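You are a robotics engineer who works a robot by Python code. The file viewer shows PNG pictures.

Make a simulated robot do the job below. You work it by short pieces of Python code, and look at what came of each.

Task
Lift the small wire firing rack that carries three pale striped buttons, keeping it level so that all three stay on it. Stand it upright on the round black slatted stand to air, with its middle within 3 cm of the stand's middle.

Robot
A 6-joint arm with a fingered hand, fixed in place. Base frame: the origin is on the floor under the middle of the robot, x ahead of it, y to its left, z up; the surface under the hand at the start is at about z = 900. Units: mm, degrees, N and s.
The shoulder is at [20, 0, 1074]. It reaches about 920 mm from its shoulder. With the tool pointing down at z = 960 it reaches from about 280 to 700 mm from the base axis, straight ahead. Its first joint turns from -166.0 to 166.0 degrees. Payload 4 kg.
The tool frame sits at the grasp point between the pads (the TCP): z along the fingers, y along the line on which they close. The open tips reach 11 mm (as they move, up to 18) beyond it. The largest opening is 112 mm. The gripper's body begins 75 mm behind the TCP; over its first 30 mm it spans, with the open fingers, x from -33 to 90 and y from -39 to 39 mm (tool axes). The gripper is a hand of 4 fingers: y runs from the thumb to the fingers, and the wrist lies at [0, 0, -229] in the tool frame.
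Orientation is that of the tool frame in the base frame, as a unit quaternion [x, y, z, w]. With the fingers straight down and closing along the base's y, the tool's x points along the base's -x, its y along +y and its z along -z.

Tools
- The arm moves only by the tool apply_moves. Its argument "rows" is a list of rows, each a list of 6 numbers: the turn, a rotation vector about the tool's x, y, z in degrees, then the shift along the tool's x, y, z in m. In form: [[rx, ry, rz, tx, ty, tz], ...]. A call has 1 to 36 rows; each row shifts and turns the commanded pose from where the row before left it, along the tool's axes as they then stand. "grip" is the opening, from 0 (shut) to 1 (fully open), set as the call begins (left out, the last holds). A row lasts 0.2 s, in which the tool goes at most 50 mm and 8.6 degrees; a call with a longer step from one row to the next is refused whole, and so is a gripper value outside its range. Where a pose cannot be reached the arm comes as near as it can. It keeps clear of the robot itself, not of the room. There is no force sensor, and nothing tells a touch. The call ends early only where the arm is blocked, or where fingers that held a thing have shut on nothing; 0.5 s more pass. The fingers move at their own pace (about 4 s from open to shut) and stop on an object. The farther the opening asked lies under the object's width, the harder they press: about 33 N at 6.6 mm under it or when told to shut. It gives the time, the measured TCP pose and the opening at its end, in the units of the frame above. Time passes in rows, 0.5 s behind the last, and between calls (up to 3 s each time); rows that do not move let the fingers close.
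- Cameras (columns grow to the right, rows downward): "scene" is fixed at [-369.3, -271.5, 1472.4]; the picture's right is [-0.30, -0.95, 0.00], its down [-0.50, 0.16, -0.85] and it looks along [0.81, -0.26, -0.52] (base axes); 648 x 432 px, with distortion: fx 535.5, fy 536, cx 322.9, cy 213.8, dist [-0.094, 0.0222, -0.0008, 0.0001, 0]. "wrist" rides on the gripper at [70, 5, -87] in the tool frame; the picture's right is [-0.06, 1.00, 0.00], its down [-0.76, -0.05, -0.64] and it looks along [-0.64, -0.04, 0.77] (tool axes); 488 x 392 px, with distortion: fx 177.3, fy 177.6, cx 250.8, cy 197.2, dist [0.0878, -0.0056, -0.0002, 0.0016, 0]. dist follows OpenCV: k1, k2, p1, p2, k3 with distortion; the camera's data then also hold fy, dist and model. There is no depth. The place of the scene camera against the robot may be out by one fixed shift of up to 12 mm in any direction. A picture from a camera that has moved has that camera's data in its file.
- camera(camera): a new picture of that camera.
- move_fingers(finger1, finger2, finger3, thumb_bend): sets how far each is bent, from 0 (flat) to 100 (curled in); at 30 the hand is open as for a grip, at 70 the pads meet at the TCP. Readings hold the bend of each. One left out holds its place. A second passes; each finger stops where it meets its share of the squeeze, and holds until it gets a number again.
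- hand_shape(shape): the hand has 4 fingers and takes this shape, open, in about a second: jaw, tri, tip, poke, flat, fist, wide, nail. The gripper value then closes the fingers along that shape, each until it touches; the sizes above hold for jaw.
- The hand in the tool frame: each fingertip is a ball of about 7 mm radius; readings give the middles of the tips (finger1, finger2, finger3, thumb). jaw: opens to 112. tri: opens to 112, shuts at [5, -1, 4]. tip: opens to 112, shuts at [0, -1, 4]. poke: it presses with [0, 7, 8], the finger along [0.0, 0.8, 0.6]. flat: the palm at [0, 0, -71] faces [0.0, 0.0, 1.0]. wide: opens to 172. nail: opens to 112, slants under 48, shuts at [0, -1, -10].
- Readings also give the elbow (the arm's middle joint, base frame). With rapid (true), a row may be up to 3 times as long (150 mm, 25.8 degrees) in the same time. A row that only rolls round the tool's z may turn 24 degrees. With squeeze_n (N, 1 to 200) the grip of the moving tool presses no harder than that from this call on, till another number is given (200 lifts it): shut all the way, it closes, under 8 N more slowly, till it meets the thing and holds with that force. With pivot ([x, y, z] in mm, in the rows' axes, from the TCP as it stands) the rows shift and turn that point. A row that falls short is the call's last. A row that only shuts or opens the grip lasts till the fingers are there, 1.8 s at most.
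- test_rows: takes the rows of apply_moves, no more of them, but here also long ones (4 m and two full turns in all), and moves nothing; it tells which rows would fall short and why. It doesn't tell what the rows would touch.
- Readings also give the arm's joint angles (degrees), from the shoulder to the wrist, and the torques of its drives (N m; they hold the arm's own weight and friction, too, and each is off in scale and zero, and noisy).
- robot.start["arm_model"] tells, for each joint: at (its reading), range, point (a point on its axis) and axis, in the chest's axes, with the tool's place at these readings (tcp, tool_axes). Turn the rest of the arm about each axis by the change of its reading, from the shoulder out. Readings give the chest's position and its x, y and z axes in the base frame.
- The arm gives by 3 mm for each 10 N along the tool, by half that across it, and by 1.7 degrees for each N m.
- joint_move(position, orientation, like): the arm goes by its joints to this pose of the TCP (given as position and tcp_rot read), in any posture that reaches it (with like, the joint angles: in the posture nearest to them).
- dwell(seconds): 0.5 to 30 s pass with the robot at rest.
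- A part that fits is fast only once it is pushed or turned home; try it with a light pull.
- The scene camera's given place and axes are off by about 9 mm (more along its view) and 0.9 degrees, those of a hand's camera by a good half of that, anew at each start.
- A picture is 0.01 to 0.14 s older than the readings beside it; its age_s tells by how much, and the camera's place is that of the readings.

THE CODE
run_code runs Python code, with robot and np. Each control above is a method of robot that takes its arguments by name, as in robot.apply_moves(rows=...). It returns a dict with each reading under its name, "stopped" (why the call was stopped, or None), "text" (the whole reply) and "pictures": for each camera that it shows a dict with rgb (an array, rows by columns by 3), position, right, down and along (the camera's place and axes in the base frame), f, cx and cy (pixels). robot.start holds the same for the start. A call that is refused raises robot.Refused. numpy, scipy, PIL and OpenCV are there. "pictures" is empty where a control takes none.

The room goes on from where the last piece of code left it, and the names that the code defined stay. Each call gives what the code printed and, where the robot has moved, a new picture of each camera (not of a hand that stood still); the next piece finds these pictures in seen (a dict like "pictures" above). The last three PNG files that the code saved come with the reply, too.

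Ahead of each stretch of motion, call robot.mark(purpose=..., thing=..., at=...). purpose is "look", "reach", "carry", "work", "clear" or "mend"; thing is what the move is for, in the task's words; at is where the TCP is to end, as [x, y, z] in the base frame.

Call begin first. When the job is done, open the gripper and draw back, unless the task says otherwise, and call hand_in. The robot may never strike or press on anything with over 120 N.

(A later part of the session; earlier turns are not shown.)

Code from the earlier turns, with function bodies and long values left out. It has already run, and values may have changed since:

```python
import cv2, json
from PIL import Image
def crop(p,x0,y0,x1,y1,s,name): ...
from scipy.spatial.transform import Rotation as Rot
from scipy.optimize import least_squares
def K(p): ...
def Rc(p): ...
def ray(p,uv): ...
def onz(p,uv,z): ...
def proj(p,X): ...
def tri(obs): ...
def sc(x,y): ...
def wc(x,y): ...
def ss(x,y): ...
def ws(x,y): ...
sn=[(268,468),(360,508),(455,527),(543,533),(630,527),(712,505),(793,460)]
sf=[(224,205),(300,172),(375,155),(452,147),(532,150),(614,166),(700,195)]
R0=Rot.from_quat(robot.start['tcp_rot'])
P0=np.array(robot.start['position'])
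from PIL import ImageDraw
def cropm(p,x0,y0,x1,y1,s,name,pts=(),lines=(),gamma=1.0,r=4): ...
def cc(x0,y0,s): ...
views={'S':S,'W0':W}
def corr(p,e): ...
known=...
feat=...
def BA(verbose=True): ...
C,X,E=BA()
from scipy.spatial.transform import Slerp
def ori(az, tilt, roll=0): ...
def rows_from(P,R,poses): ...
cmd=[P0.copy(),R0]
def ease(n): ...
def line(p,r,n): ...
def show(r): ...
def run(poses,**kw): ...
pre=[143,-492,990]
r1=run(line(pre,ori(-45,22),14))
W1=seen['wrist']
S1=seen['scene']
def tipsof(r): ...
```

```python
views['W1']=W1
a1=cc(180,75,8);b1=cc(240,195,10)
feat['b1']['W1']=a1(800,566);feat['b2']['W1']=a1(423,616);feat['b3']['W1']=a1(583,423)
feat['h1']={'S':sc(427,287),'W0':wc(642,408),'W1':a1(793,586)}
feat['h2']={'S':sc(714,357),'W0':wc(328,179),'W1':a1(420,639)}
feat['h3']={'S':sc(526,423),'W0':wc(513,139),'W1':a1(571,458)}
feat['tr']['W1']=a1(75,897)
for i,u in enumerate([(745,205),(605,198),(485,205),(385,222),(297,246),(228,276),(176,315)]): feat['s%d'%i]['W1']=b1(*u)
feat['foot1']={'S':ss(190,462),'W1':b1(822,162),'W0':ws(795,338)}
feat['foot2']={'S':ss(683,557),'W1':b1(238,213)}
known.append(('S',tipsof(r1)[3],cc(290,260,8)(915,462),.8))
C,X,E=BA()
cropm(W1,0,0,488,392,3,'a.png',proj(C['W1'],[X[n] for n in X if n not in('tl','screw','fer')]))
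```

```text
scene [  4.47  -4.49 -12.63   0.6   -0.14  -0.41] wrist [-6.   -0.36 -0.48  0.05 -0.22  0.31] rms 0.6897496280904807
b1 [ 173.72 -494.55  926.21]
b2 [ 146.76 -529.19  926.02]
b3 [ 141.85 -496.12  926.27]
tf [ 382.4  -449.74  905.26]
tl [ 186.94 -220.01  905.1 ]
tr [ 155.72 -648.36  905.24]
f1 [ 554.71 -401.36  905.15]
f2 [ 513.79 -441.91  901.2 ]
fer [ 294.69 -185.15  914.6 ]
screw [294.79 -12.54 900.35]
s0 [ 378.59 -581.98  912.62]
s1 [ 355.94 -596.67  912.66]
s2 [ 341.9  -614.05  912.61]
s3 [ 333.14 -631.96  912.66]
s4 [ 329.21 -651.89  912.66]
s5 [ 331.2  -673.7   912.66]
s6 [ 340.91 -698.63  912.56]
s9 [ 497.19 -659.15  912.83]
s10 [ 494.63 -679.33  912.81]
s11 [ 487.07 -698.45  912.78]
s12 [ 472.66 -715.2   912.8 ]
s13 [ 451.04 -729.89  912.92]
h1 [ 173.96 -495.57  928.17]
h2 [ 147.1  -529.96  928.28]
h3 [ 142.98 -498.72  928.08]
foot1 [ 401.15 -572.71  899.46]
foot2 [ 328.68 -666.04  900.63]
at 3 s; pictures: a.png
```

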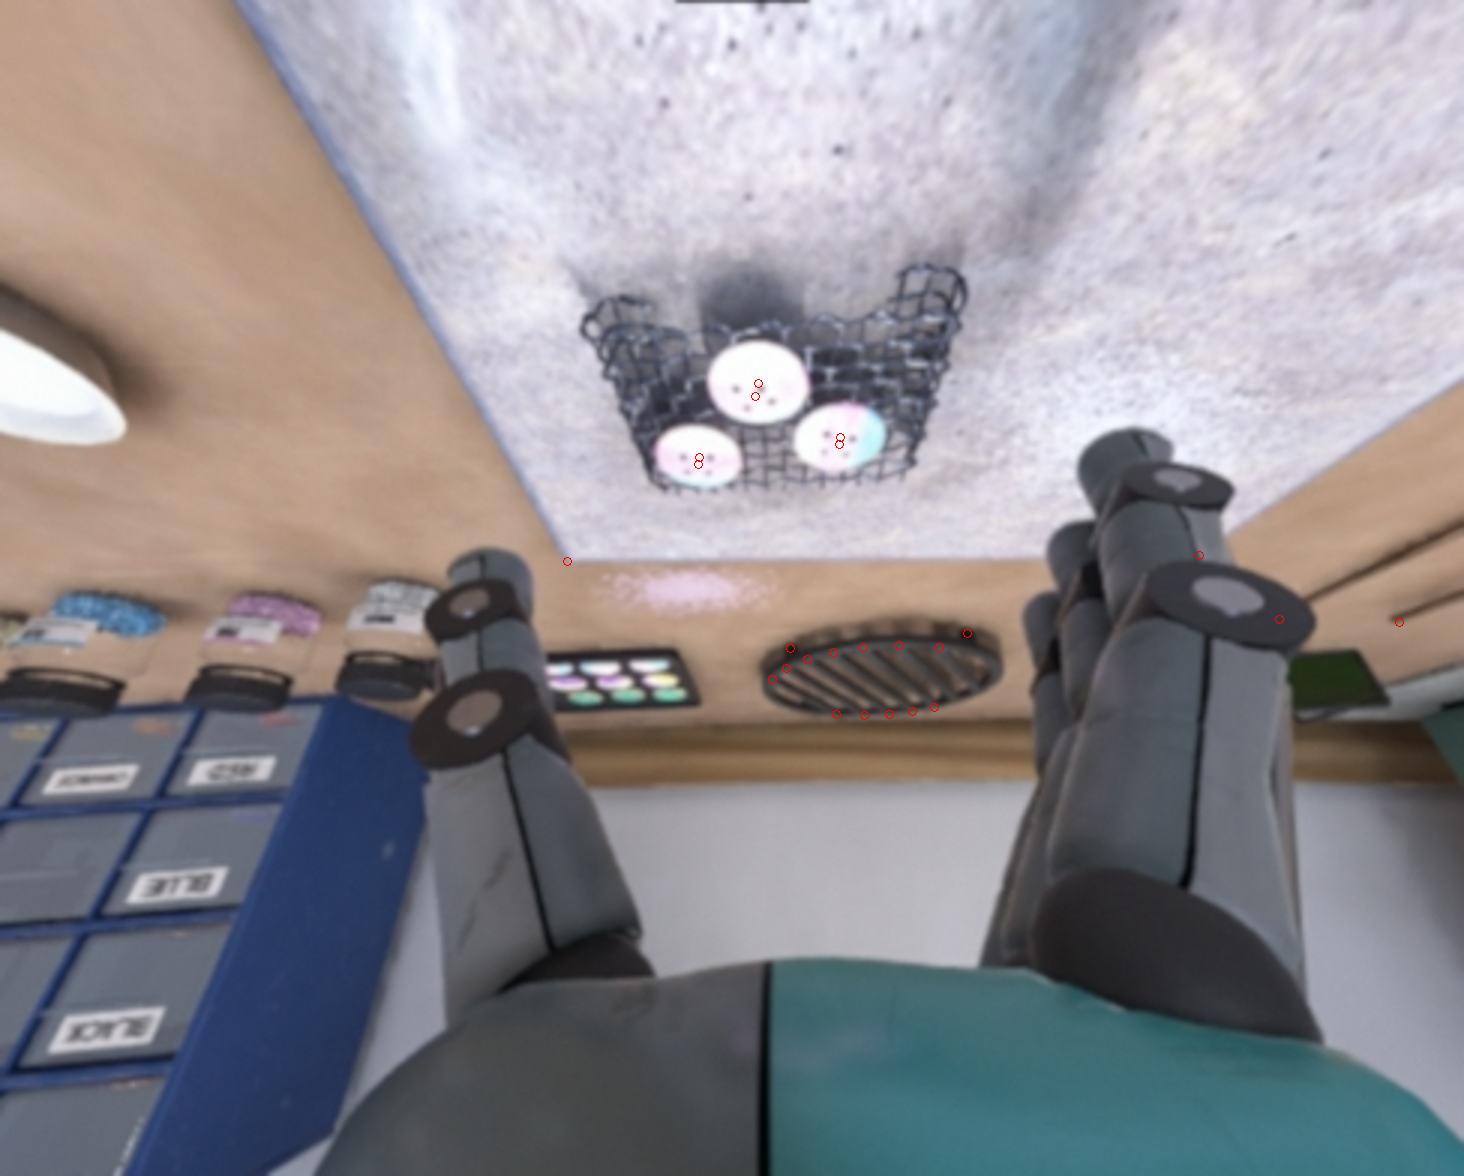

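```python
def ortho(p,z,x0,x1,y0,y1,res):
    xs=np.arange(x0,x1,res);ys=np.arange(y1,y0,-res);XX,YY=np.meshgrid(xs,ys)
    P=np.c_[XX.ravel(),YY.ravel(),np.full(XX.size,z)]
    c=(P-np.array(p['position']))@Rc(p).T
    x=c[:,0]/c[:,2];y=c[:,1]/c[:,2];r2=x*x+y*y;k1,k2,p1,p2,_=p['dist'];k=1+k1*r2+k2*r2*r2
    u=p['f']*(x*k+2*p1*x*y+p2*(r2+2*x*x))+p['cx'];v=p['fy']*(y*k+p1*(r2+2*y*y)+2*p2*x*y)+p['cy']
    bad=(c[:,2]<=0)|(r2>4);u[bad]=-10
    return cv2.remap(np.asarray(p['rgb']).astype(np.uint8),u.reshape(XX.shape).astype(np.float32),v.reshape(XX.shape).astype(np.float32),cv2.INTER_CUBIC)
box=(-20,400,-720,-220)
O={v:ortho(C[v],905.2,*box,1.0) for v in ('S','W0','W1')}
im=np.hstack([O[v] for v in O]);Image.fromarray((255*(im/255.)**2.2).astype(np.uint8)).resize((1890,750),Image.BICUBIC).save('a.png')
```

```text
at 3 s; pictures: a.png
```

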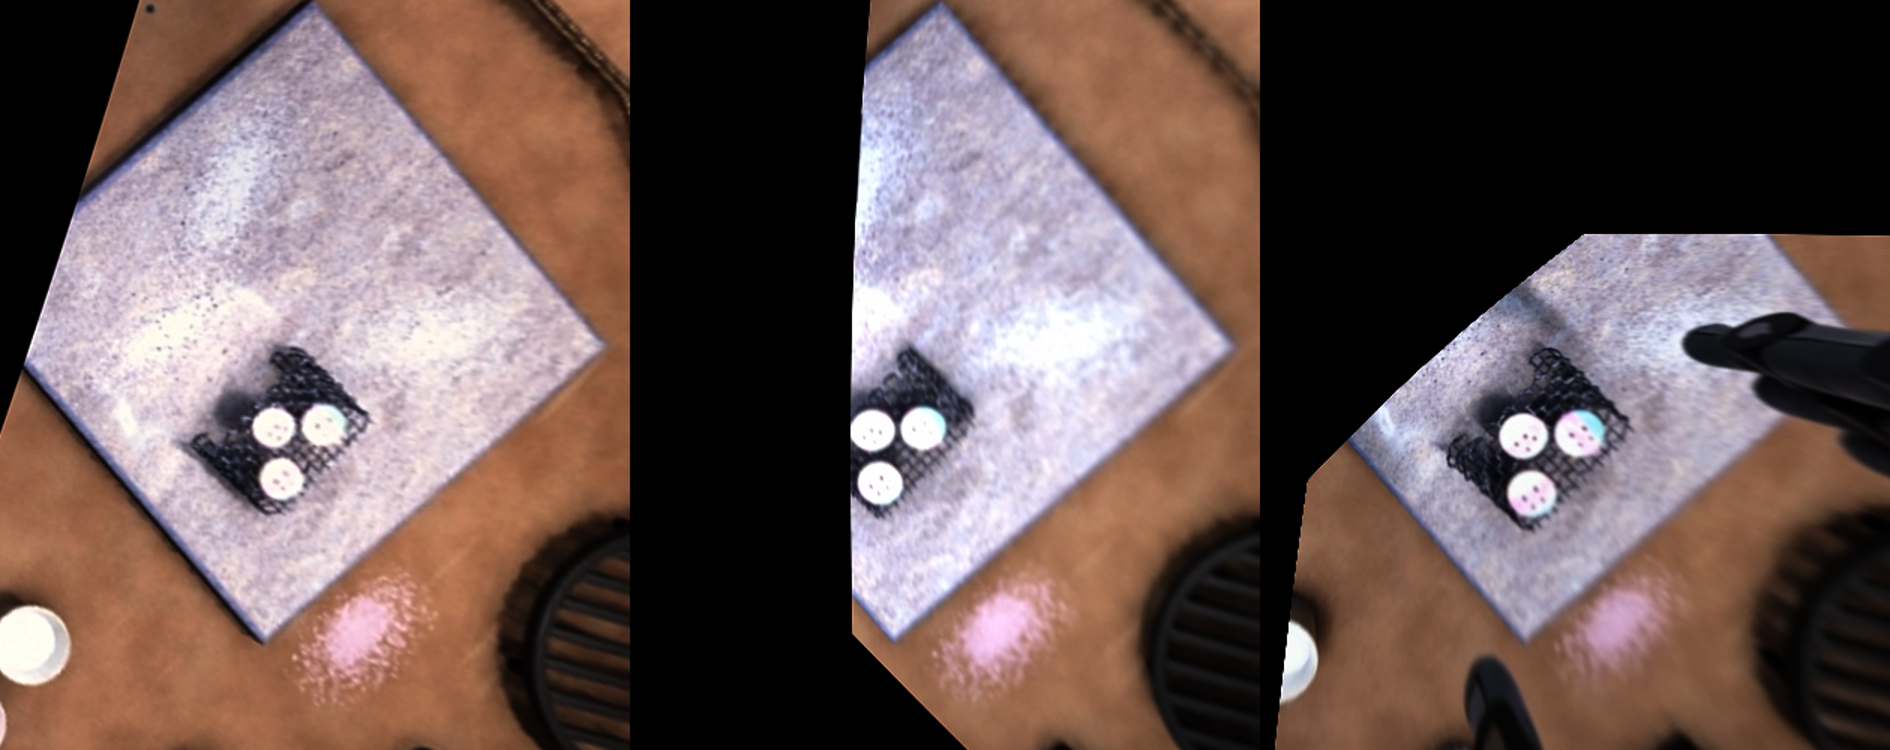

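```python
def hp(a):
    g=a.astype(np.float32).mean(2);return cv2.GaussianBlur(g,(0,0),1.2)-cv2.GaussianBlur(g,(0,0),6)
def okmask(a):
    return cv2.erode(((a[...,2].astype(int)>a[...,0].astype(int)-12)&(a.mean(2)>165)).astype(np.uint8),np.ones((9,9),np.uint8))
H={v:hp(O[v]) for v in O};M={v:okmask(cv2.GaussianBlur(O[v],(0,0),1.5)) for v in O}
for n in [n for n in feat if n[0]=='k']: del feat[n]
h=14;m=6;k=0
for iy in range(25,475,24):
    for ix in range(25,395,24):
        if M['S'][iy-h:iy+h+1,ix-h:ix+h+1].min()==0: continue
        T=H['S'][iy-h:iy+h+1,ix-h:ix+h+1];f={'S':tuple(proj(C['S'],[box[0]+ix,box[3]-iy,905.2])[0])};info=[]
        for v in('W0','W1'):
            if M[v][iy-h:iy+h+1,ix-h:ix+h+1].min()==0: continue
            r=cv2.matchTemplate(H[v][iy-h-m:iy+h+m+1,ix-h-m:ix+h+m+1],T,cv2.TM_CCOEFF_NORMED)
            j,i=np.unravel_index(r.argmax(),r.shape)
            if r.max()<.62 or min(i,j)==0 or max(i,j)==2*m: continue
            dx=i-m+.5*(r[j,i-1]-r[j,i+1])/(r[j,i-1]-2*r[j,i]+r[j,i+1]);dy=j-m+.5*(r[j-1,i]-r[j+1,i])/(r[j-1,i]-2*r[j,i]+r[j+1,i])
            f[v]=tuple(proj(C[v],[box[0]+ix+dx,box[3]-iy-dy,905.2])[0]);info.append((v,round(float(dx),1),round(float(-dy),1),round(float(r.max()),2)))
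        if len(f)>1:
            feat['k%d'%k]=f;k+=1
            if 'W1' in f: print(box[0]+ix,box[3]-iy,info)
print(k)
from scipy.sparse import lil_matrix
def BA(verbose=True):
    names=list(feat);vs=list(views)
    X0=np.array([tri([(views[v],uv) for v,uv in feat[n].items()])[0] for n in names])
    idx={v:[i for i,n in enumerate(names) if v in feat[n]] for v in views}
    uvs={v:np.array([feat[names[i]][v] for i in idx[v]]) for v in views}
    sg={v:np.array([.25 if names[i][0]=='k' else .6 for i in idx[v]])[:,None] for v in views}
    groups=[[i for i,n in enumerate(names) if n[0]=='k'],[i for i,n in enumerate(names) if n[0]=='s' and n[1:].isdigit()],[i for i,n in enumerate(names) if n in('b1','b2','b3')]]
    n0=12+6*len(vs)
    def cams(x): return {v:corr(views[v],(x[:6] if v[0]=='S' else x[6:12])+x[12+6*i:18+6*i]) for i,v in enumerate(vs)}
    def res(x):
        C=cams(x);X=x[n0:].reshape(-1,3)
        r=[x[:3]/np.array([6,6,9]),x[3:6]/.6,x[6:9]/3.5,x[9:12]/.4,(x[12:n0].reshape(-1,6)/np.array([.5,.5,.5,.1,.1,.1])).ravel()]
        for v,P,uv,s in known: r.append((proj(C[v],P)[0]-uv)/s)
        for v in views:
            if idx[v]: r.append(((proj(C[v],X[idx[v]])-uvs[v])/sg[v]).ravel())
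        for g in groups: r.append((X[g,2]-X[g,2].mean())/.2)
        return np.concatenate(r)
    o=least_squares(res,np.r_[np.zeros(n0),X0.ravel()],x_scale='jac')
    X=dict(zip(names,o.x[n0:].reshape(-1,3)))
    cov=np.linalg.inv(o.jac.T@o.jac);sd=np.sqrt(np.diag(cov))[n0:].reshape(-1,3)
    if verbose:
        print('scene',o.x[:6],'wrist',o.x[6:12],'rms',np.sqrt(np.mean(o.fun**2)));print(o.x[12:n0].reshape(-1,6))
        print('tile z',np.mean([X[n][2] for n in names if n[0]=='k']))
        for i,n in enumerate(names):
            if n[0]!='k': print(n,X[n],sd[i])
    return cams(o.x),X,o.x[:12]
C,X,E=BA()
```

```text
221 -413 [('W0', -2.0, -0.1, 0.94), ('W1', -0.8, -1.1, 0.94)]
245 -413 [('W0', -1.8, -0.2, 0.93), ('W1', -0.7, -1.1, 0.91)]
269 -413 [('W0', -1.5, -0.1, 0.88), ('W1', -0.6, -0.9, 0.88)]
293 -413 [('W0', -1.5, -0.3, 0.89), ('W1', -1.0, -0.7, 0.74)]
221 -437 [('W0', -2.0, -0.1, 0.94), ('W1', -0.7, -1.2, 0.95)]
245 -485 [('W0', -1.7, -0.3, 0.92), ('W1', -0.7, -1.1, 0.96)]
245 -509 [('W0', -1.7, -0.2, 0.91), ('W1', -0.4, -1.1, 0.93)]
245 -533 [('W0', -1.4, -0.3, 0.88), ('W1', -0.8, -1.2, 0.86)]
38
scene [  4.07  -1.   -13.45   0.29  -0.21  -0.25] wrist [-5.58 -0.12 -1.59  0.27 -0.06  0.36] rms 0.4273223989334892
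[[ 0.03 -0.01 -0.04  0.01 -0.01 -0.01]
 [-0.34 -0.42  0.38 -0.01 -0.05  0.1 ]
 [ 0.23  0.41 -0.41  0.03  0.05 -0.08]]
tile z 907.2542750530307
b1 [ 174.59 -495.54  926.41] [1.03 0.88 1.17]
b2 [ 147.43 -530.46  926.36] [1.01 1.04 1.17]
b3 [ 142.5  -497.06  926.4 ] [0.94 0.89 1.17]
tf [ 382.34 -450.65  907.47] [3.37 1.68 3.35]
tl [ 187.68 -220.99  903.81] [1.2  0.87 1.79]
tr [ 156.47 -650.22  905.98] [1.27 1.63 1.47]
f1 [ 557.05 -402.74  905.79] [9.16 2.36 6.53]
f2 [ 516.01 -443.42  901.86] [7.09 2.42 5.44]
fer [ 295.23 -186.13  914.35] [1.85 1.16 2.23]
screw [295.11 -13.57 899.62] [1.87 1.66 1.97]
s0 [ 379.59 -583.08  914.36] [1.9  1.56 1.31]
s1 [ 356.9  -598.08  914.36] [1.83 1.57 1.31]
s2 [ 342.84 -615.42  914.35] [1.8  1.61 1.31]
s3 [ 334.15 -633.42  914.36] [1.79 1.67 1.31]
s4 [ 330.25 -653.43  914.36] [1.8  1.75 1.31]
s5 [ 332.3  -675.38  914.36] [1.85 1.84 1.31]
s6 [ 342.06 -700.42  914.35] [1.93 1.97 1.31]
s9 [ 499.36 -661.2   914.38] [2.6  2.25 1.31]
s10 [ 496.87 -681.47  914.38] [2.62 2.32 1.31]
s11 [ 489.31 -700.67  914.38] [2.61 2.37 1.31]
s12 [ 474.89 -717.5   914.38] [2.57 2.39 1.31]
s13 [ 453.35 -732.34  914.4 ] [2.49 2.39 1.31]
h1 [ 174.69 -496.42  928.67] [1.07 0.97 1.37]
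h2 [ 147.81 -531.37  928.45] [1.02 1.14 1.35]
h3 [ 143.65 -499.74  928.16] [0.97 0.99 1.35]
foot1 [ 402.29 -574.12  901.12] [2.85 1.95 2.23]
foot2 [ 328.84 -667.28  902.91] [4.   3.07 2.97]
at 3 s; pictures: none, as the robot has not moved
```

```python
zt=907.2
print('feet W1',[onz(C['W1'],a1(*u),zt+1) for u in [(290,215),(225,198),(955,133),(1025,112)]])
print('feet S',[onz(C['S'],sc(*u),zt+1) for u in [(665,665),(725,680),(240,515),(195,508)]])
for z in (922,924,926):
    print(z,'finger side',[onz(C['W1'],a1(*u),z) for u in [(1112,262),(1085,375),(1050,475),(1020,560),(995,635)]])
    print(z,'thumb side',[onz(C['W1'],a1(*u),z) for u in [(150,315),(175,398),(220,495),(255,575),(295,675)]])
    print(z,'near',[onz(C['W1'],a1(*u),z) for u in [(270,275),(460,272),(620,262),(760,245),(910,240),(1050,245)]])
    print(z,'far',[onz(C['W1'],a1(*u),z) for u in [(370,715),(550,708),(655,700),(755,693),(850,688),(968,678)]])
bx=(90,220,-570,-435)
im=np.hstack([ortho(C[v],923.5,*bx,.22) for v in('S','W0','W1')]);Image.fromarray(im).save('a.png')
```

```text
feet W1 [array([ 114.79, -509.29,  908.2 ]), array([ 109.17, -512.08,  908.2 ]), array([ 158.24, -461.07,  908.2 ]), array([ 161.63, -455.79,  908.2 ])]
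feet S [array([ 111.09, -509.31,  908.2 ]), array([ 105.72, -516.34,  908.2 ]), array([ 158.34, -461.1 ,  908.2 ]), array([ 161.76, -455.24,  908.2 ])]
922 finger side [array([ 170.76, -454.63,  922.  ]), array([ 180.08, -462.62,  922.  ]), array([ 188.86, -471.77,  922.  ]), array([ 197.52, -480.87,  922.  ]), array([ 206.47, -490.02,  922.  ])]
922 thumb side [array([ 105.8 , -517.99,  922.  ]), array([ 112.  , -524.98,  922.  ]), array([ 121.66, -533.26,  922.  ]), array([ 130.74, -541.36,  922.  ]), array([ 143.79, -553.62,  922.  ])]
922 near [array([ 112.12, -506.69,  922.  ]), array([ 125.16, -494.65,  922.  ]), array([ 135.75, -484.08,  922.  ]), array([ 144.38, -474.48,  922.  ]), array([ 154.52, -465.29,  922.  ]), array([ 164.82, -457.37,  922.  ])]
922 far [array([ 155.73, -554.02,  922.  ]), array([ 173.16, -536.97,  922.  ]), array([ 182.73, -526.57,  922.  ]), array([ 191.86, -516.92,  922.  ]), array([ 200.7 , -508.12,  922.  ]), array([ 210.92, -496.95,  922.  ])]
924 finger side [array([ 169.15, -454.1 ,  924.  ]), array([ 178.31, -461.96,  924.  ]), array([ 186.94, -470.96,  924.  ]), array([ 195.47, -479.91,  924.  ]), array([ 204.27, -488.91,  924.  ])]
924 thumb side [array([ 105.25, -516.42,  924.  ]), array([ 111.35, -523.3 ,  924.  ]), array([ 120.85, -531.44,  924.  ]), array([ 129.78, -539.41,  924.  ]), array([ 142.61, -551.46,  924.  ])]
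924 near [array([ 111.46, -505.31,  924.  ]), array([ 124.29, -493.47,  924.  ]), array([ 134.7 , -483.06,  924.  ]), array([ 143.19, -473.63,  924.  ]), array([ 153.17, -464.59,  924.  ]), array([ 163.29, -456.8 ,  924.  ])]
924 far [array([ 154.36, -551.86,  924.  ]), array([ 171.5 , -535.09,  924.  ]), array([ 180.92, -524.86,  924.  ]), array([ 189.89, -515.37,  924.  ]), array([ 198.59, -506.72,  924.  ]), array([ 208.65, -495.73,  924.  ])]
926 finger side [array([ 167.53, -453.57,  926.  ]), array([ 176.54, -461.31,  926.  ]), array([ 185.03, -470.15,  926.  ]), array([ 193.41, -478.95,  926.  ]), array([ 202.06, -487.8 ,  926.  ])]
926 thumb side [array([ 104.7 , -514.85,  926.  ]), array([ 110.69, -521.61,  926.  ]), array([ 120.03, -529.62,  926.  ]), array([ 128.82, -537.45,  926.  ]), array([ 141.44, -549.31,  926.  ])]
926 near [array([ 110.81, -503.93,  926.  ]), array([ 123.42, -492.28,  926.  ]), array([ 133.66, -482.05,  926.  ]), array([ 142.01, -472.77,  926.  ]), array([ 151.82, -463.88,  926.  ]), array([ 161.77, -456.23,  926.  ])]
926 far [array([ 152.99, -549.7 ,  926.  ]), array([ 169.84, -533.21,  926.  ]), array([ 179.1 , -523.15,  926.  ]), array([ 187.93, -513.82,  926.  ]), array([ 196.48, -505.31,  926.  ]), array([ 206.37, -494.5 ,  926.  ])]
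at 3 s; pictures: a.png
```

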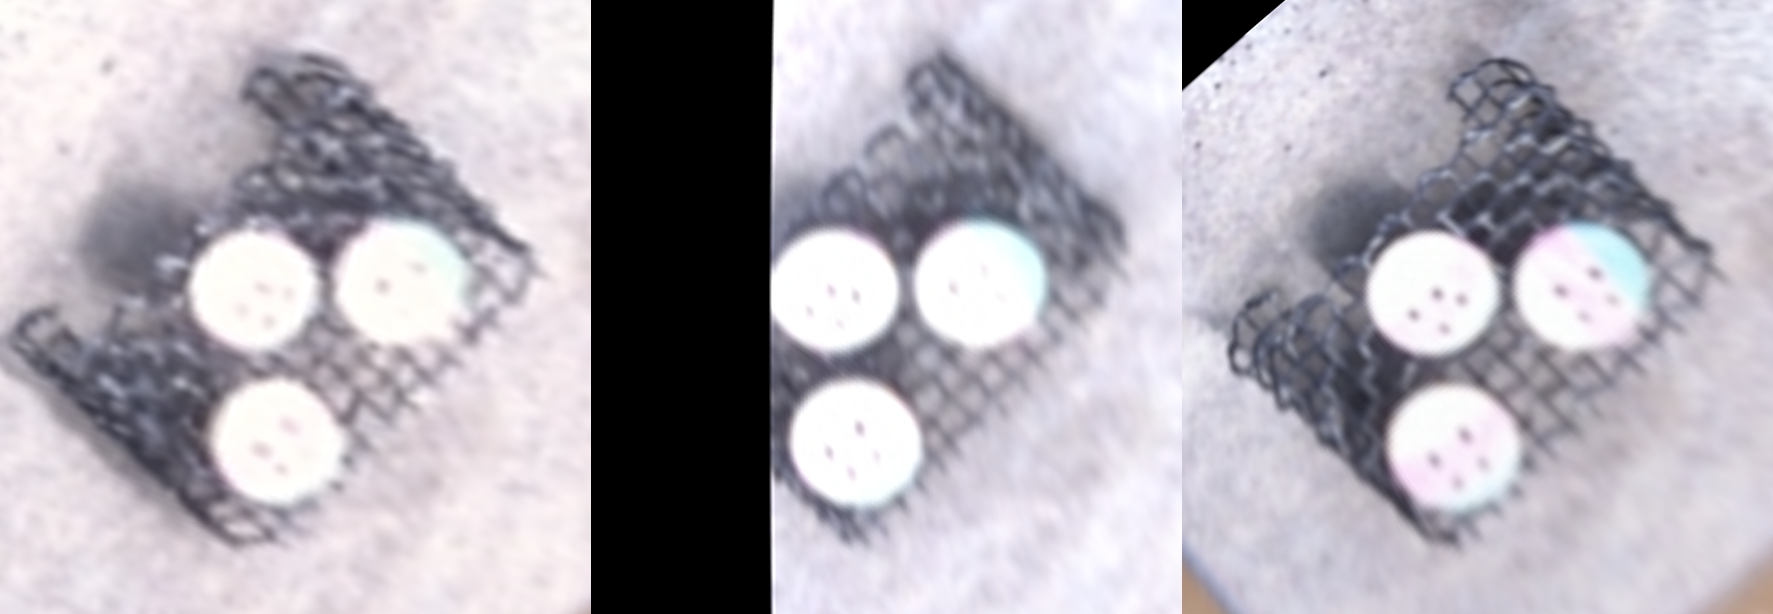

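```python
def plane(p,O0,e1,e2,r1_,r2_,res):
    a=np.arange(*r1_,res);b=np.arange(r2_[1],r2_[0],-res);A,B=np.meshgrid(a,b)
    P=O0+A.ravel()[:,None]*e1+B.ravel()[:,None]*e2
    uv=proj(p,P).astype(np.float32)
    im=cv2.remap(np.asarray(p['rgb']).astype(np.uint8),uv[:,0].reshape(A.shape),uv[:,1].reshape(A.shape),cv2.INTER_CUBIC)
    im=Image.fromarray(im);d=ImageDraw.Draw(im)
    for x in range(-100,101,10):
        for y in range(-100,101,5):
            px,py=(x-r1_[0])/res,(r2_[1]-y)/res;d.ellipse((px-1.5,py-1.5,px+1.5,py+1.5),fill=(255,0,0) if x and y else (0,160,0))
    return np.array(im)
az=-44.3
v_=np.array([np.cos(np.radians(az)),np.sin(np.radians(az)),0]);u_=np.array([-v_[1],v_[0],0]);ez=np.array([0,0,1.])
O0=np.array([136,-484,zt])
Image.fromarray(np.vstack([plane(C[v],O0,-u_,ez,(-56,56),(-8,30),.08) for v in('W1','S')])).save('a.png')
cen=O0+v_*28
Image.fromarray(np.vstack([plane(C[v],cen+ez*16,-u_,v_,(-56,56),(-42,38),.14) for v in('W1','W0')])).save('b.png');print(cen)
```

```text
[ 156.04 -503.56  907.2 ]
at 3 s; pictures: a.png, b.png
```

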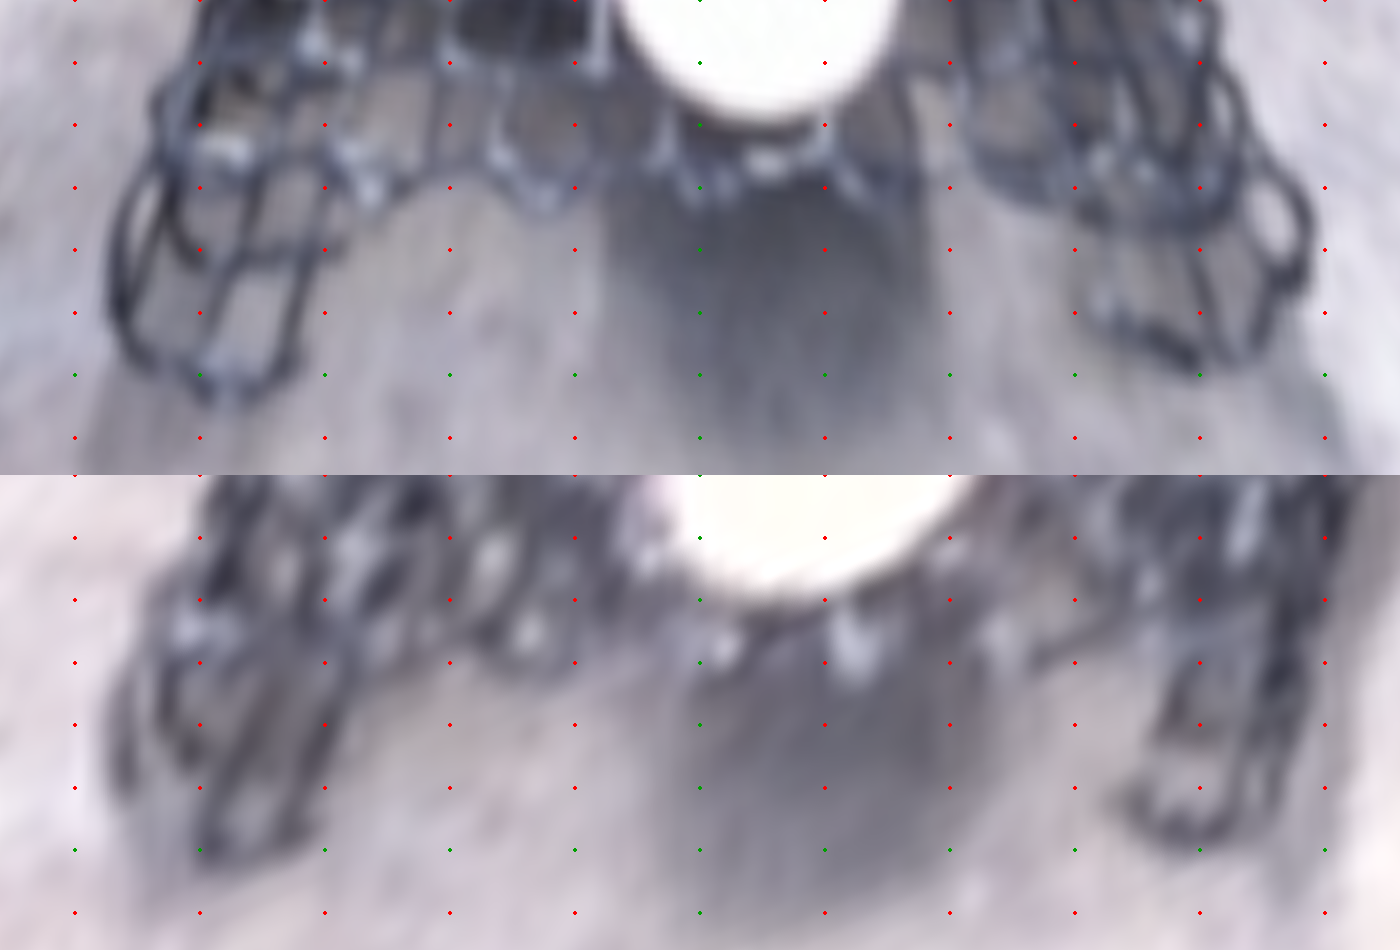

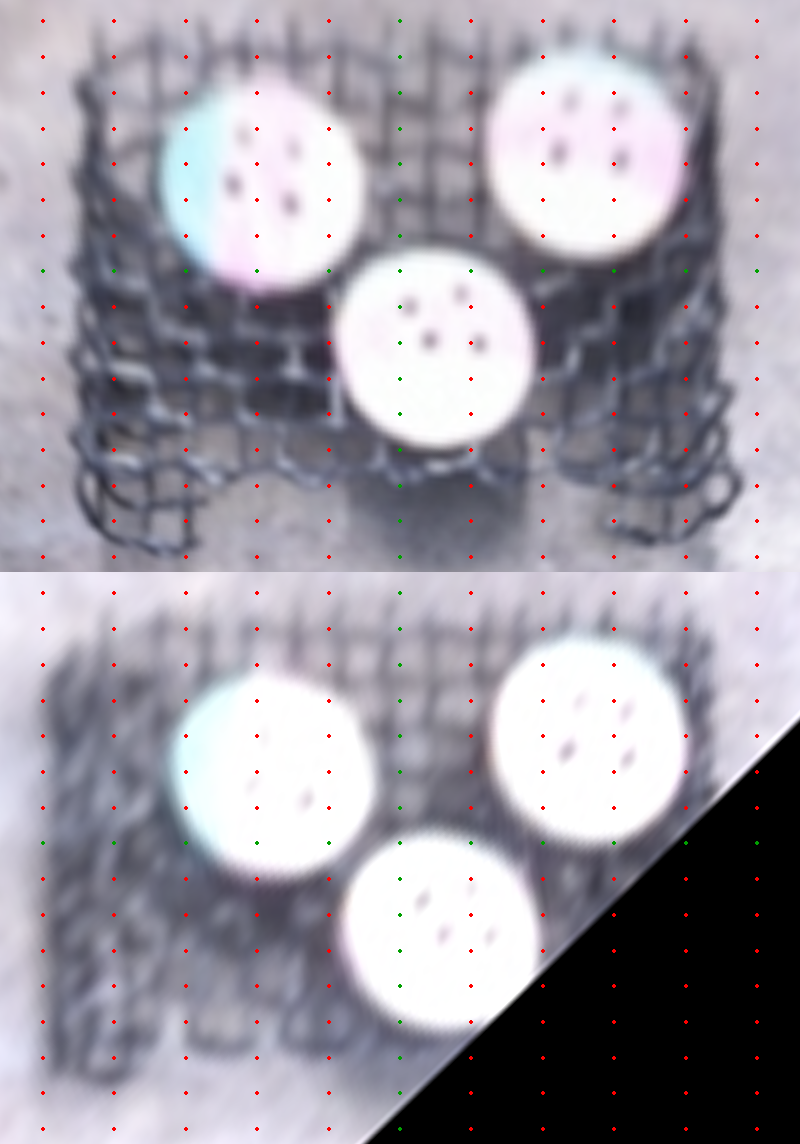

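```python
rack=cen-u_*0.6+v_*1.0
robot.mark(purpose='reach',thing='small wire firing rack',at=[155,-504,927])
r2=robot.hand_shape(shape='tri');show(r2)
```

```text
stopped None
t 4.1
position [142.4, -491.8, 989.4]
tcp_rot [0.375, 0.907, -0.074, 0.177]
opening 111.8
bend [30.0, 30.0, 4.0, 29.0]
fingertips [[19.1, 61.8, 6.0], [-0.1, 61.8, 5.6], [-19.1, 84.1, -7.9], [0.1, -63.8, 3.0]]
joint angles [84.3, 27.2, 0.0, 111.9, -14.8, 22.7, -121.5]
joint torques [-0.64, -15.04, -0.17, -4.5, -0.3, -0.32, -0.11]
err [-0.6  0.2 -0.6] [-0.15 -0.02  0.06]
tips [[ 175.12 -437.17  976.56]
 [ 187.61 -449.62  984.16]
 [ 212.24 -442.65 1003.79]
 [  98.06 -537.69  986.68]]
at 4 s; pictures: scene, wrist
```

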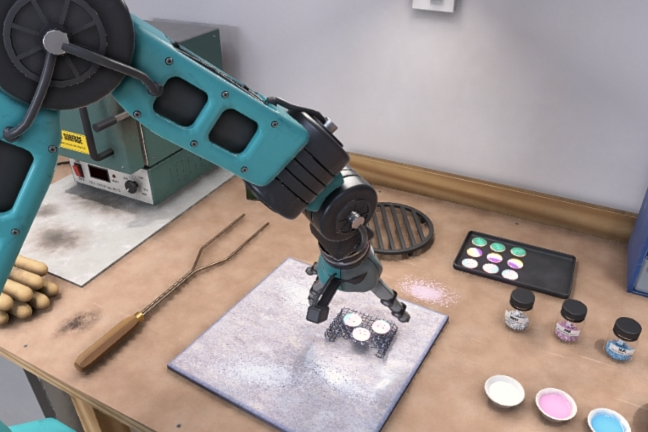

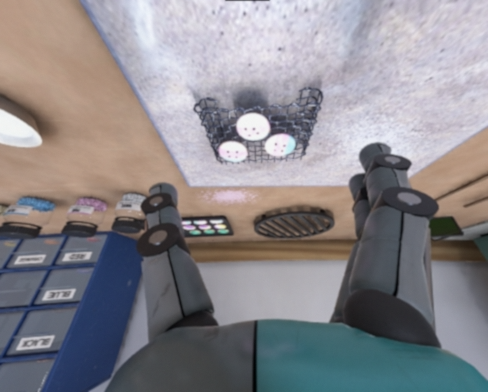

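```python
B=np.array([u_,v_,ez])
zs=X['s3'][2]
N=np.array([onz(C['S'],ss(*a),zs) for a in sn]);F=np.array([onz(C['S'],ss(*a),zs) for a in sf]);stand=(N+F).mean(0)/2;print('stand',stand,'rack',rack)
Tc=np.array([[19.1,53.6,9.4],[-.1,53.6,9.0],[.1,-55.6,6.6]])
def gpose(tilt,roll,yaw):
    R=Rot.from_rotvec(v_*np.radians(roll))*ori(az+yaw,tilt)
    t=R.apply(Tc)@B.T
    off=np.array([-(t[0,0]+t[2,0])/2,3-(t[1,1]+t[2,1])/2,7.8-t[0,2]])
    return rack+off@B,R,t+off
Pg,Rg,t=gpose(20.7,4.2,-2.0);print(Pg,t,Rg.apply([0,0,1]))
rad=(stand-[20,0,0])*[1,1,0];rad/=np.linalg.norm(rad)
for short in (0,6):
    Q=Rot.from_euler('z',-28,degrees=True);Pp=stand-rad*short+Q.apply(Pg-rack);print(Pp)
    print(robot.test_rows(rows=rows_from(*cmd,[(Pg,Rg),(Pg+ez*45,Rg),(Pp+ez*30,Q*Rg),(Pp,Q*Rg)]))['text'])
```

```text
stand [ 415.42 -657.5   914.36] rack [ 156.34 -504.68  907.2 ]
[ 156.53 -504.89  926.54] [[ 55.05 -12.39   7.8 ]
 [ 53.91   5.42  14.9 ]
 [-55.05   0.58   9.07]] [ 0.29 -0.21 -0.93]
[ 415.49 -657.77  933.7 ]
every row is in reach
fingertips at the last pose, as now bent (base frame): [[472.0, -627.0, 927.0], [477.0, -644.0, 934.0], [500.0, -651.0, 954.0], [355.0, -677.0, 926.0]]
[ 412.4  -652.63  933.7 ]
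every row is in reach
fingertips at the last pose, as now bent (base frame): [[469.0, -621.0, 927.0], [474.0, -639.0, 934.0], [497.0, -646.0, 954.0], [352.0, -672.0, 926.0]]
at 4 s; pictures: scene, wrist
```

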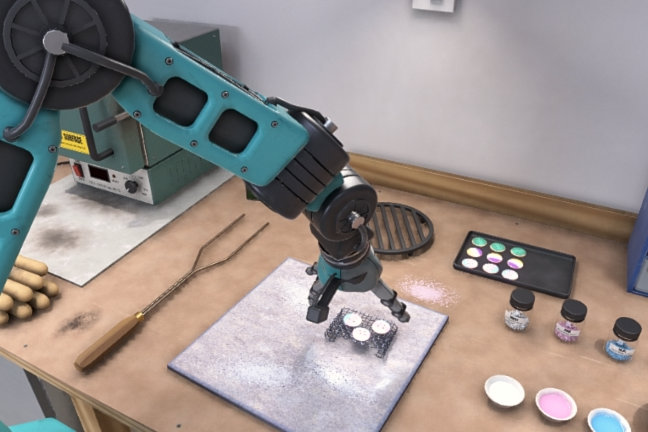

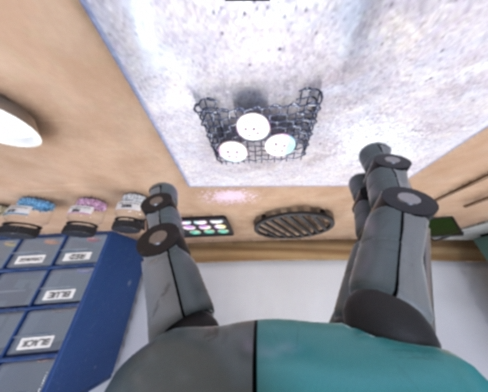

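```python
robot.mark(purpose='reach',thing='small wire firing rack',at=[float(x) for x in Pg])
tgt=Pg+np.array([.5,0,1.5])
sl=Slerp([0,1],Rot.concatenate([cmd[1],Rg]))
poses=[]
for s in ease(10):
    q=1-(1-s)**1.6
    poses.append((cmd[0]+(tgt-cmd[0])*np.array([q,q,s]),sl(min(q,1))))
r3=run(poses,grip=0.94)
print((tipsof(r3)-rack)@B.T)
```

```text
stopped None
t 6.5
position [157.2, -505.8, 926.9]
tcp_rot [0.391, 0.902, -0.037, 0.18]
opening 104.7
bend [33.0, 33.0, 3.0, 33.0]
fingertips [[18.8, 58.9, 4.9], [0.4, 59.2, 5.4], [-19.5, 85.9, -9.3], [0.1, -61.0, 2.6]]
joint angles [83.9, 36.7, 0.0, 108.4, -16.7, 19.8, -119.3]
joint torques [-0.43, -16.99, -0.13, -3.78, -0.32, -0.35, -0.12]
err [ 0.17 -0.91 -1.14] [-0.12 -0.18  0.2 ]
tips [[ 189.13 -453.08  920.04]
 [ 201.08 -465.7   926.1 ]
 [ 228.45 -457.96  948.82]
 [ 114.08 -548.46  919.93]]
[[ 59.84 -12.57  12.84]
 [ 59.15   4.8   18.9 ]
 [ 83.8   18.97  41.62]
 [-60.84   0.33  12.73]]
at 6 s; pictures: scene, wrist
```

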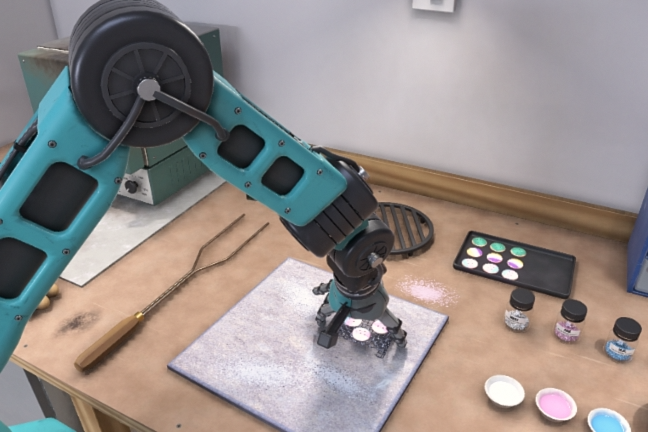

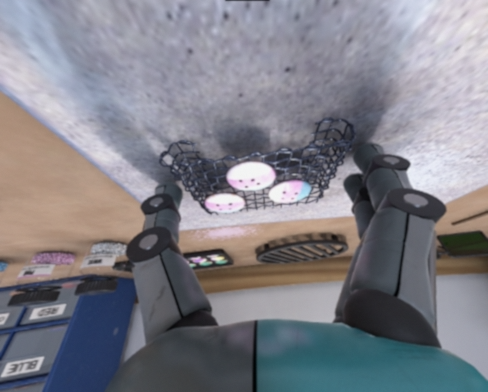

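```python
W2=seen['wrist'];S2=seen['scene']
c2=corr(W2,E[6:])
cropm(W2,135,100,405,230,6,'a.png',list(proj(c2,tipsof(r3)))+list(proj(c2,[X[n] for n in('h1','h2','h3')])),gamma=.7)
cropm(S2,300,275,420,370,9,'b.png',proj(C['S'],tipsof(r3)),gamma=.8)
box=(40,260,-620,-390)
O={v:ortho(p,907.2,*box,.5) for v,p in (('W1',C['W1']),('W2',c2))}
Image.fromarray(np.hstack(list(O.values()))).resize((1760,920),Image.BICUBIC).save('c.png')
```

```text
at 6 s; pictures: a.png, b.png, c.png
```

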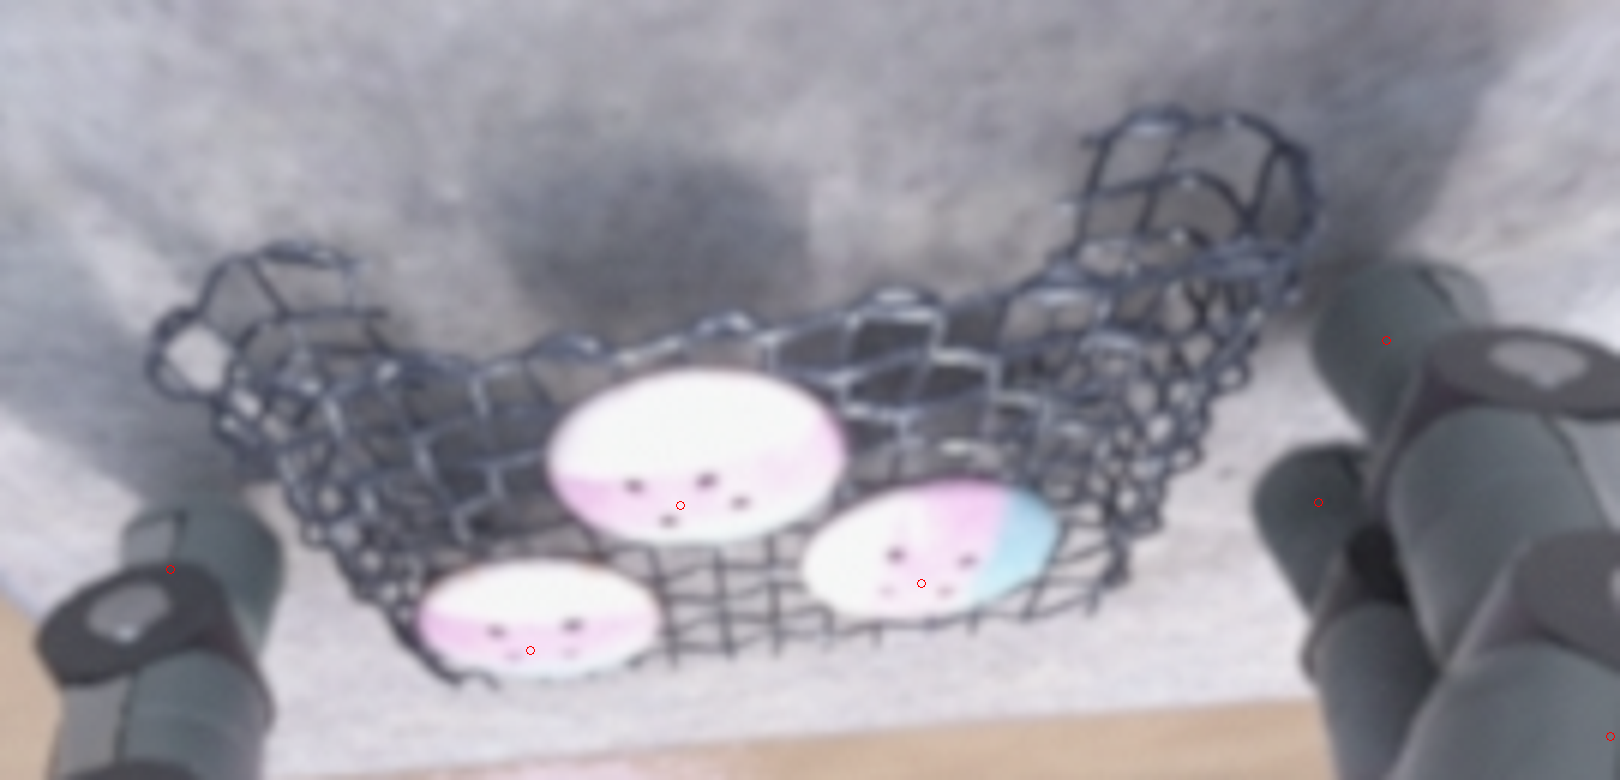

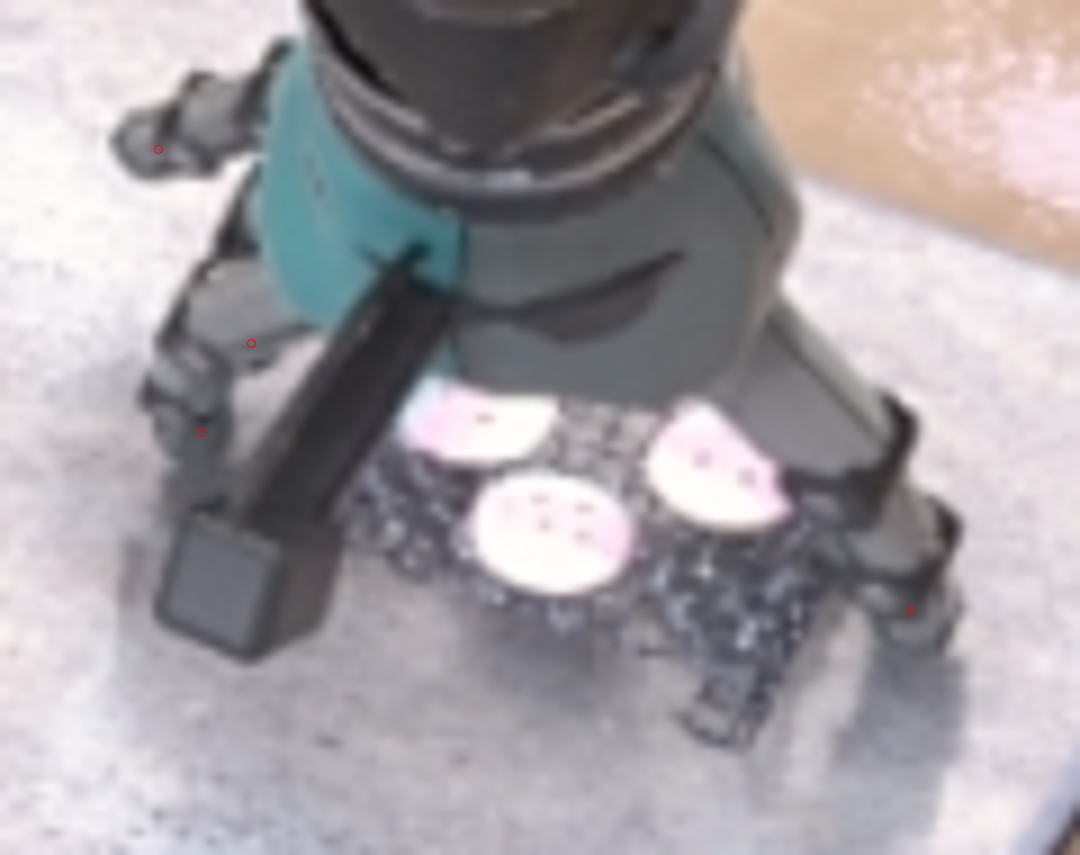

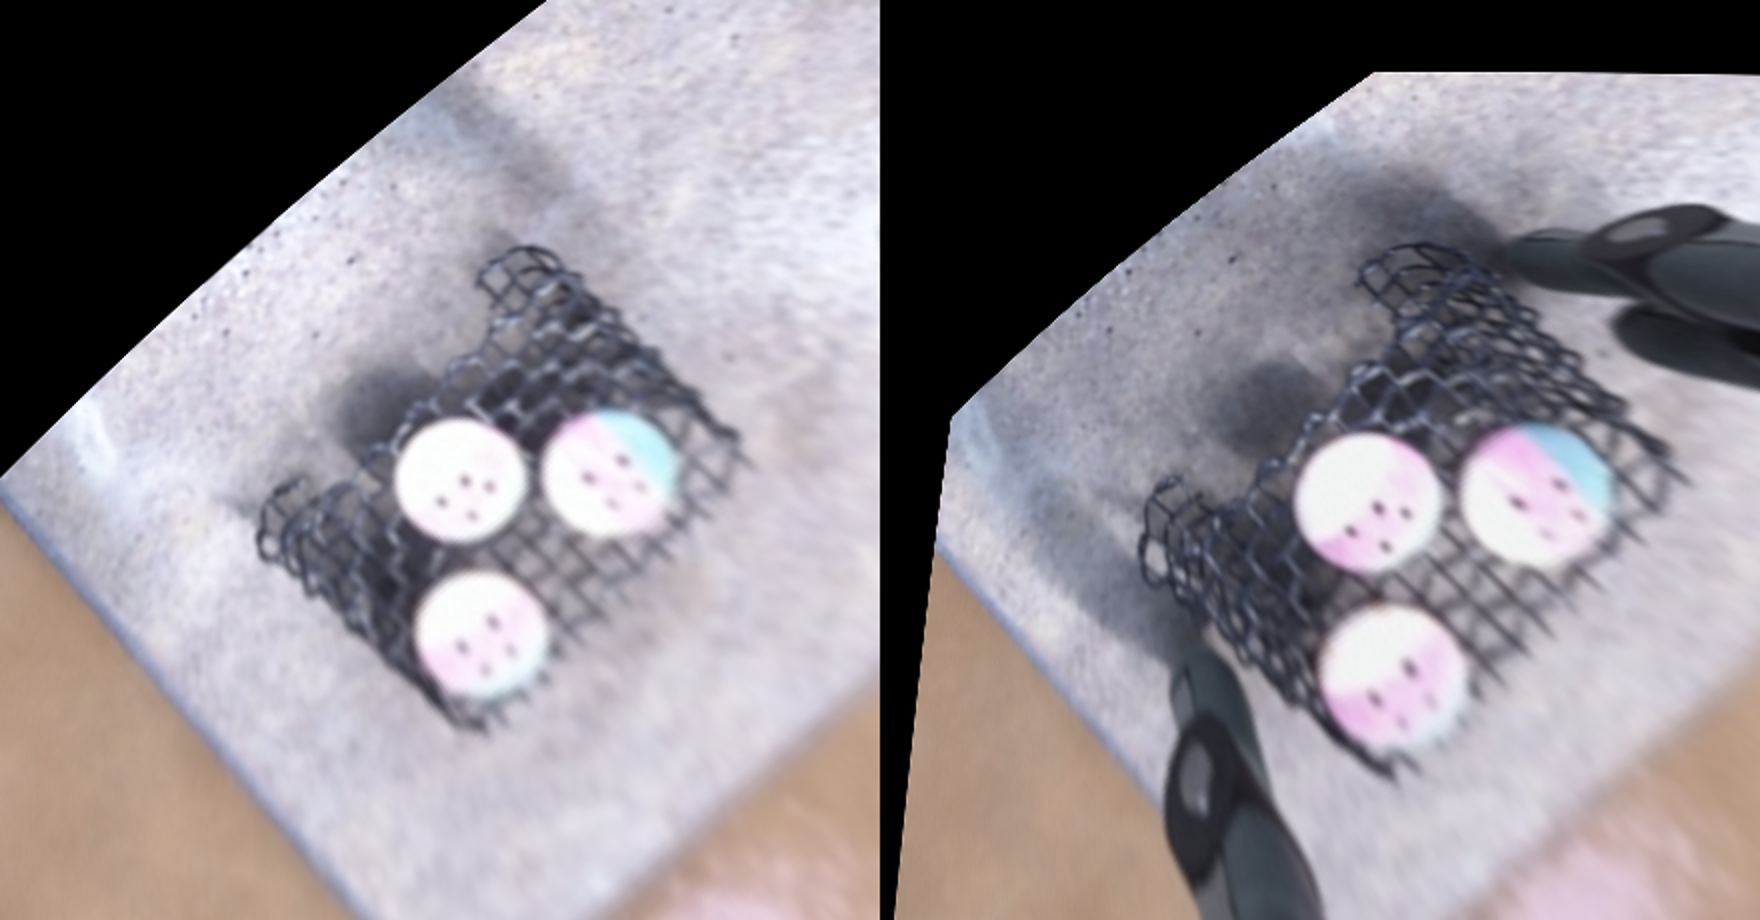

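```python
views['W2']=W2;a2=cc(135,100,6)
feat['h3']['W2']=a2(688,497);feat['h1']['W2']=a2(924,574);feat['h2']['W2']=a2(538,641)
feat['b3']['W2']=a2(698,462);feat['b1']['W2']=a2(930,552);feat['b2']['W2']=a2(541,621)
H={v:hp(O[v]) for v in O};k=100;h=16;m=8
for px,py in [(352,260),(365,195),(395,190),(250,285),(225,328),(200,345),(290,250),(150,385),(260,390),(420,270),(180,470),(130,560),(320,320),(460,180),(230,620)]:
    ix,iy=px//2,py//2
    r=cv2.matchTemplate(H['W2'][iy-h-m:iy+h+m+1,ix-h-m:ix+h+m+1],H['W1'][iy-h:iy+h+1,ix-h:ix+h+1],cv2.TM_CCOEFF_NORMED);j,i=np.unravel_index(r.argmax(),r.shape)
    if O['W1'][iy-h:iy+h+1,ix-h:ix+h+1].min()<5 or O['W2'][iy-h:iy+h+1,ix-h:ix+h+1].min()<5 or r.max()<.6 or min(i,j)==0 or max(i,j)==2*m: continue
    dx=i-m+.5*(r[j,i-1]-r[j,i+1])/(r[j,i-1]-2*r[j,i]+r[j,i+1]);dy=j-m+.5*(r[j-1,i]-r[j+1,i])/(r[j-1,i]-2*r[j,i]+r[j+1,i])
    P=np.array([box[0]+ix*.5,box[3]-iy*.5,907.2]);print(P,round(dx/2,2),round(-dy/2,2),round(r.max(),2))
    feat['k%d'%k]={'W1':tuple(proj(C['W1'],P)[0]),'W2':tuple(proj(c2,P+[dx/2,-dy/2,0])[0])};k+=1
nom=np.array([[19,63,4],[0,63,4],[-19,63,4],[0,-64,3.]])
def world(r,T): return np.array(r['position'])+Rot.from_quat(r['tcp_rot']).apply(T)
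t0=world(robot.start,nom)
known=[('S',t0[0],cc(140,90,8)(160,735),.8),('S',t0[3],cc(140,90,8)(950,553),.8),('S',world(r1,nom)[3],cc(290,260,8)(915,462),.8),
 ('W0',t0[3],cc(125,165,9)(352,268),1.5),('W0',t0[0],cc(330,130,9)(405,232),1.5),('W0',t0[1],cc(330,130,9)(285,495),1.5),('W0',t0[2],cc(330,130,9)(198,695),1.5)]
C,X,E=BA()
def ballfit(c,pts,r):
    D=np.array([ray(c,u) for u in pts]);n=np.linalg.lstsq(D,np.ones(len(D)),rcond=None)[0];ca=1/np.linalg.norm(n);return n*ca,np.sqrt(1-ca*ca)
for nm,i,pts in [('f1',0,[(1312,345),(1322,300),(1360,268),(1420,260),(1465,275),(1490,312)]),('th',3,[(122,545),(135,515),(175,497),(225,497),(265,520),(283,565)])]:
    d,sa=ballfit(C['W2'],[a2(*u) for u in pts],7);L=np.linalg.norm(tipsof(r3)[i]-C['W2']['position'])
    print(nm,'radius',L*sa,(C['W2']['position']+d*L-rack)@B.T)
zt2=np.mean([X[n][2] for n in X if n[0]=='k'])
Image.fromarray(np.vstack([plane(C[v],rack-v_*29,-u_,ez,(-56,56),(-8,30),.08) for v in('W1','W2')])).save('a.png')
```

```text
[ 128.  -455.   907.2] 0.36 0.33 0.96
[ 105.  -487.5  907.2] 0.7 0.71 0.85
[ 145.  -457.5  907.2] -0.03 0.31 0.85
[  85.  -507.5  907.2] 0.96 1.07 0.76
[  72.5 -530.   907.2] 1.32 1.39 0.68
[ 120.  -470.   907.2] 0.49 0.6 0.93
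[ 155.  -435.   907.2] 0.01 -0.01 0.65
scene [  4.38  -0.87 -15.78   0.23  -0.15  -0.29] wrist [-5.46  0.37 -2.73  0.34 -0.09  0.34] rms 0.4161303933286121
[[ 0.03 -0.01 -0.05  0.01 -0.   -0.01]
 [-0.05 -0.35  0.32  0.01 -0.09  0.09]
 [ 0.36  0.09  0.1  -0.    0.04 -0.08]
 [-0.42  0.27 -0.49  0.01  0.04  0.  ]]
tile z 907.383980055855
b1 [ 174.97 -495.11  926.45] [0.95 0.74 0.96]
b2 [ 147.74 -530.23  926.41] [0.93 0.9  0.96]
b3 [ 142.77 -496.66  926.44] [0.87 0.76 0.96]
tf [ 383.36 -450.13  907.73] [3.32 1.65 3.3 ]
tl [ 187.98 -219.84  904.  ] [1.19 0.86 1.69]
tr [ 156.85 -650.28  905.96] [1.19 1.5  1.37]
f1 [ 559.02 -402.06  906.02] [9.14 2.33 6.5 ]
f2 [ 517.63 -442.85  902.16] [7.05 2.39 5.4 ]
fer [ 295.87 -184.82  914.7 ] [1.83 1.14 2.16]
screw [295.62 -11.74 900.15] [1.87 1.59 1.86]
s0 [ 380.55 -582.91  914.65] [1.78 1.48 1.17]
s1 [ 357.77 -597.94  914.65] [1.71 1.48 1.17]
s2 [ 343.65 -615.3   914.64] [1.68 1.5  1.17]
s3 [ 334.93 -633.34  914.65] [1.67 1.55 1.17]
s4 [ 331.01 -653.39  914.65] [1.68 1.62 1.17]
s5 [ 333.07 -675.37  914.65] [1.73 1.7  1.17]
s6 [ 342.86 -700.47  914.64] [1.8  1.82 1.17]
s9 [ 500.8  -661.26  914.67] [2.42 2.15 1.17]
s10 [ 498.28 -681.58  914.67] [2.44 2.21 1.17]
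s11 [ 490.68 -700.82  914.67] [2.43 2.25 1.17]
s12 [ 476.19 -717.67  914.67] [2.39 2.27 1.17]
s13 [ 454.55 -732.52  914.69] [2.31 2.25 1.17]
h1 [ 175.07 -496.27  928.55] [1.   0.79 1.04]
h2 [ 148.08 -531.23  928.45] [0.95 0.99 1.06]
h3 [ 143.9  -499.49  928.2 ] [0.91 0.84 1.06]
foot1 [ 403.33 -573.9   901.42] [2.75 1.88 2.13]
foot2 [ 329.45 -667.19  903.27] [3.97 3.02 2.92]
f1 radius 6.418034687043834 [ 60.85 -13.06  13.19]
th radius 7.9517127651639665 [-59.04   1.51  12.88]
at 6 s; pictures: a.png
```

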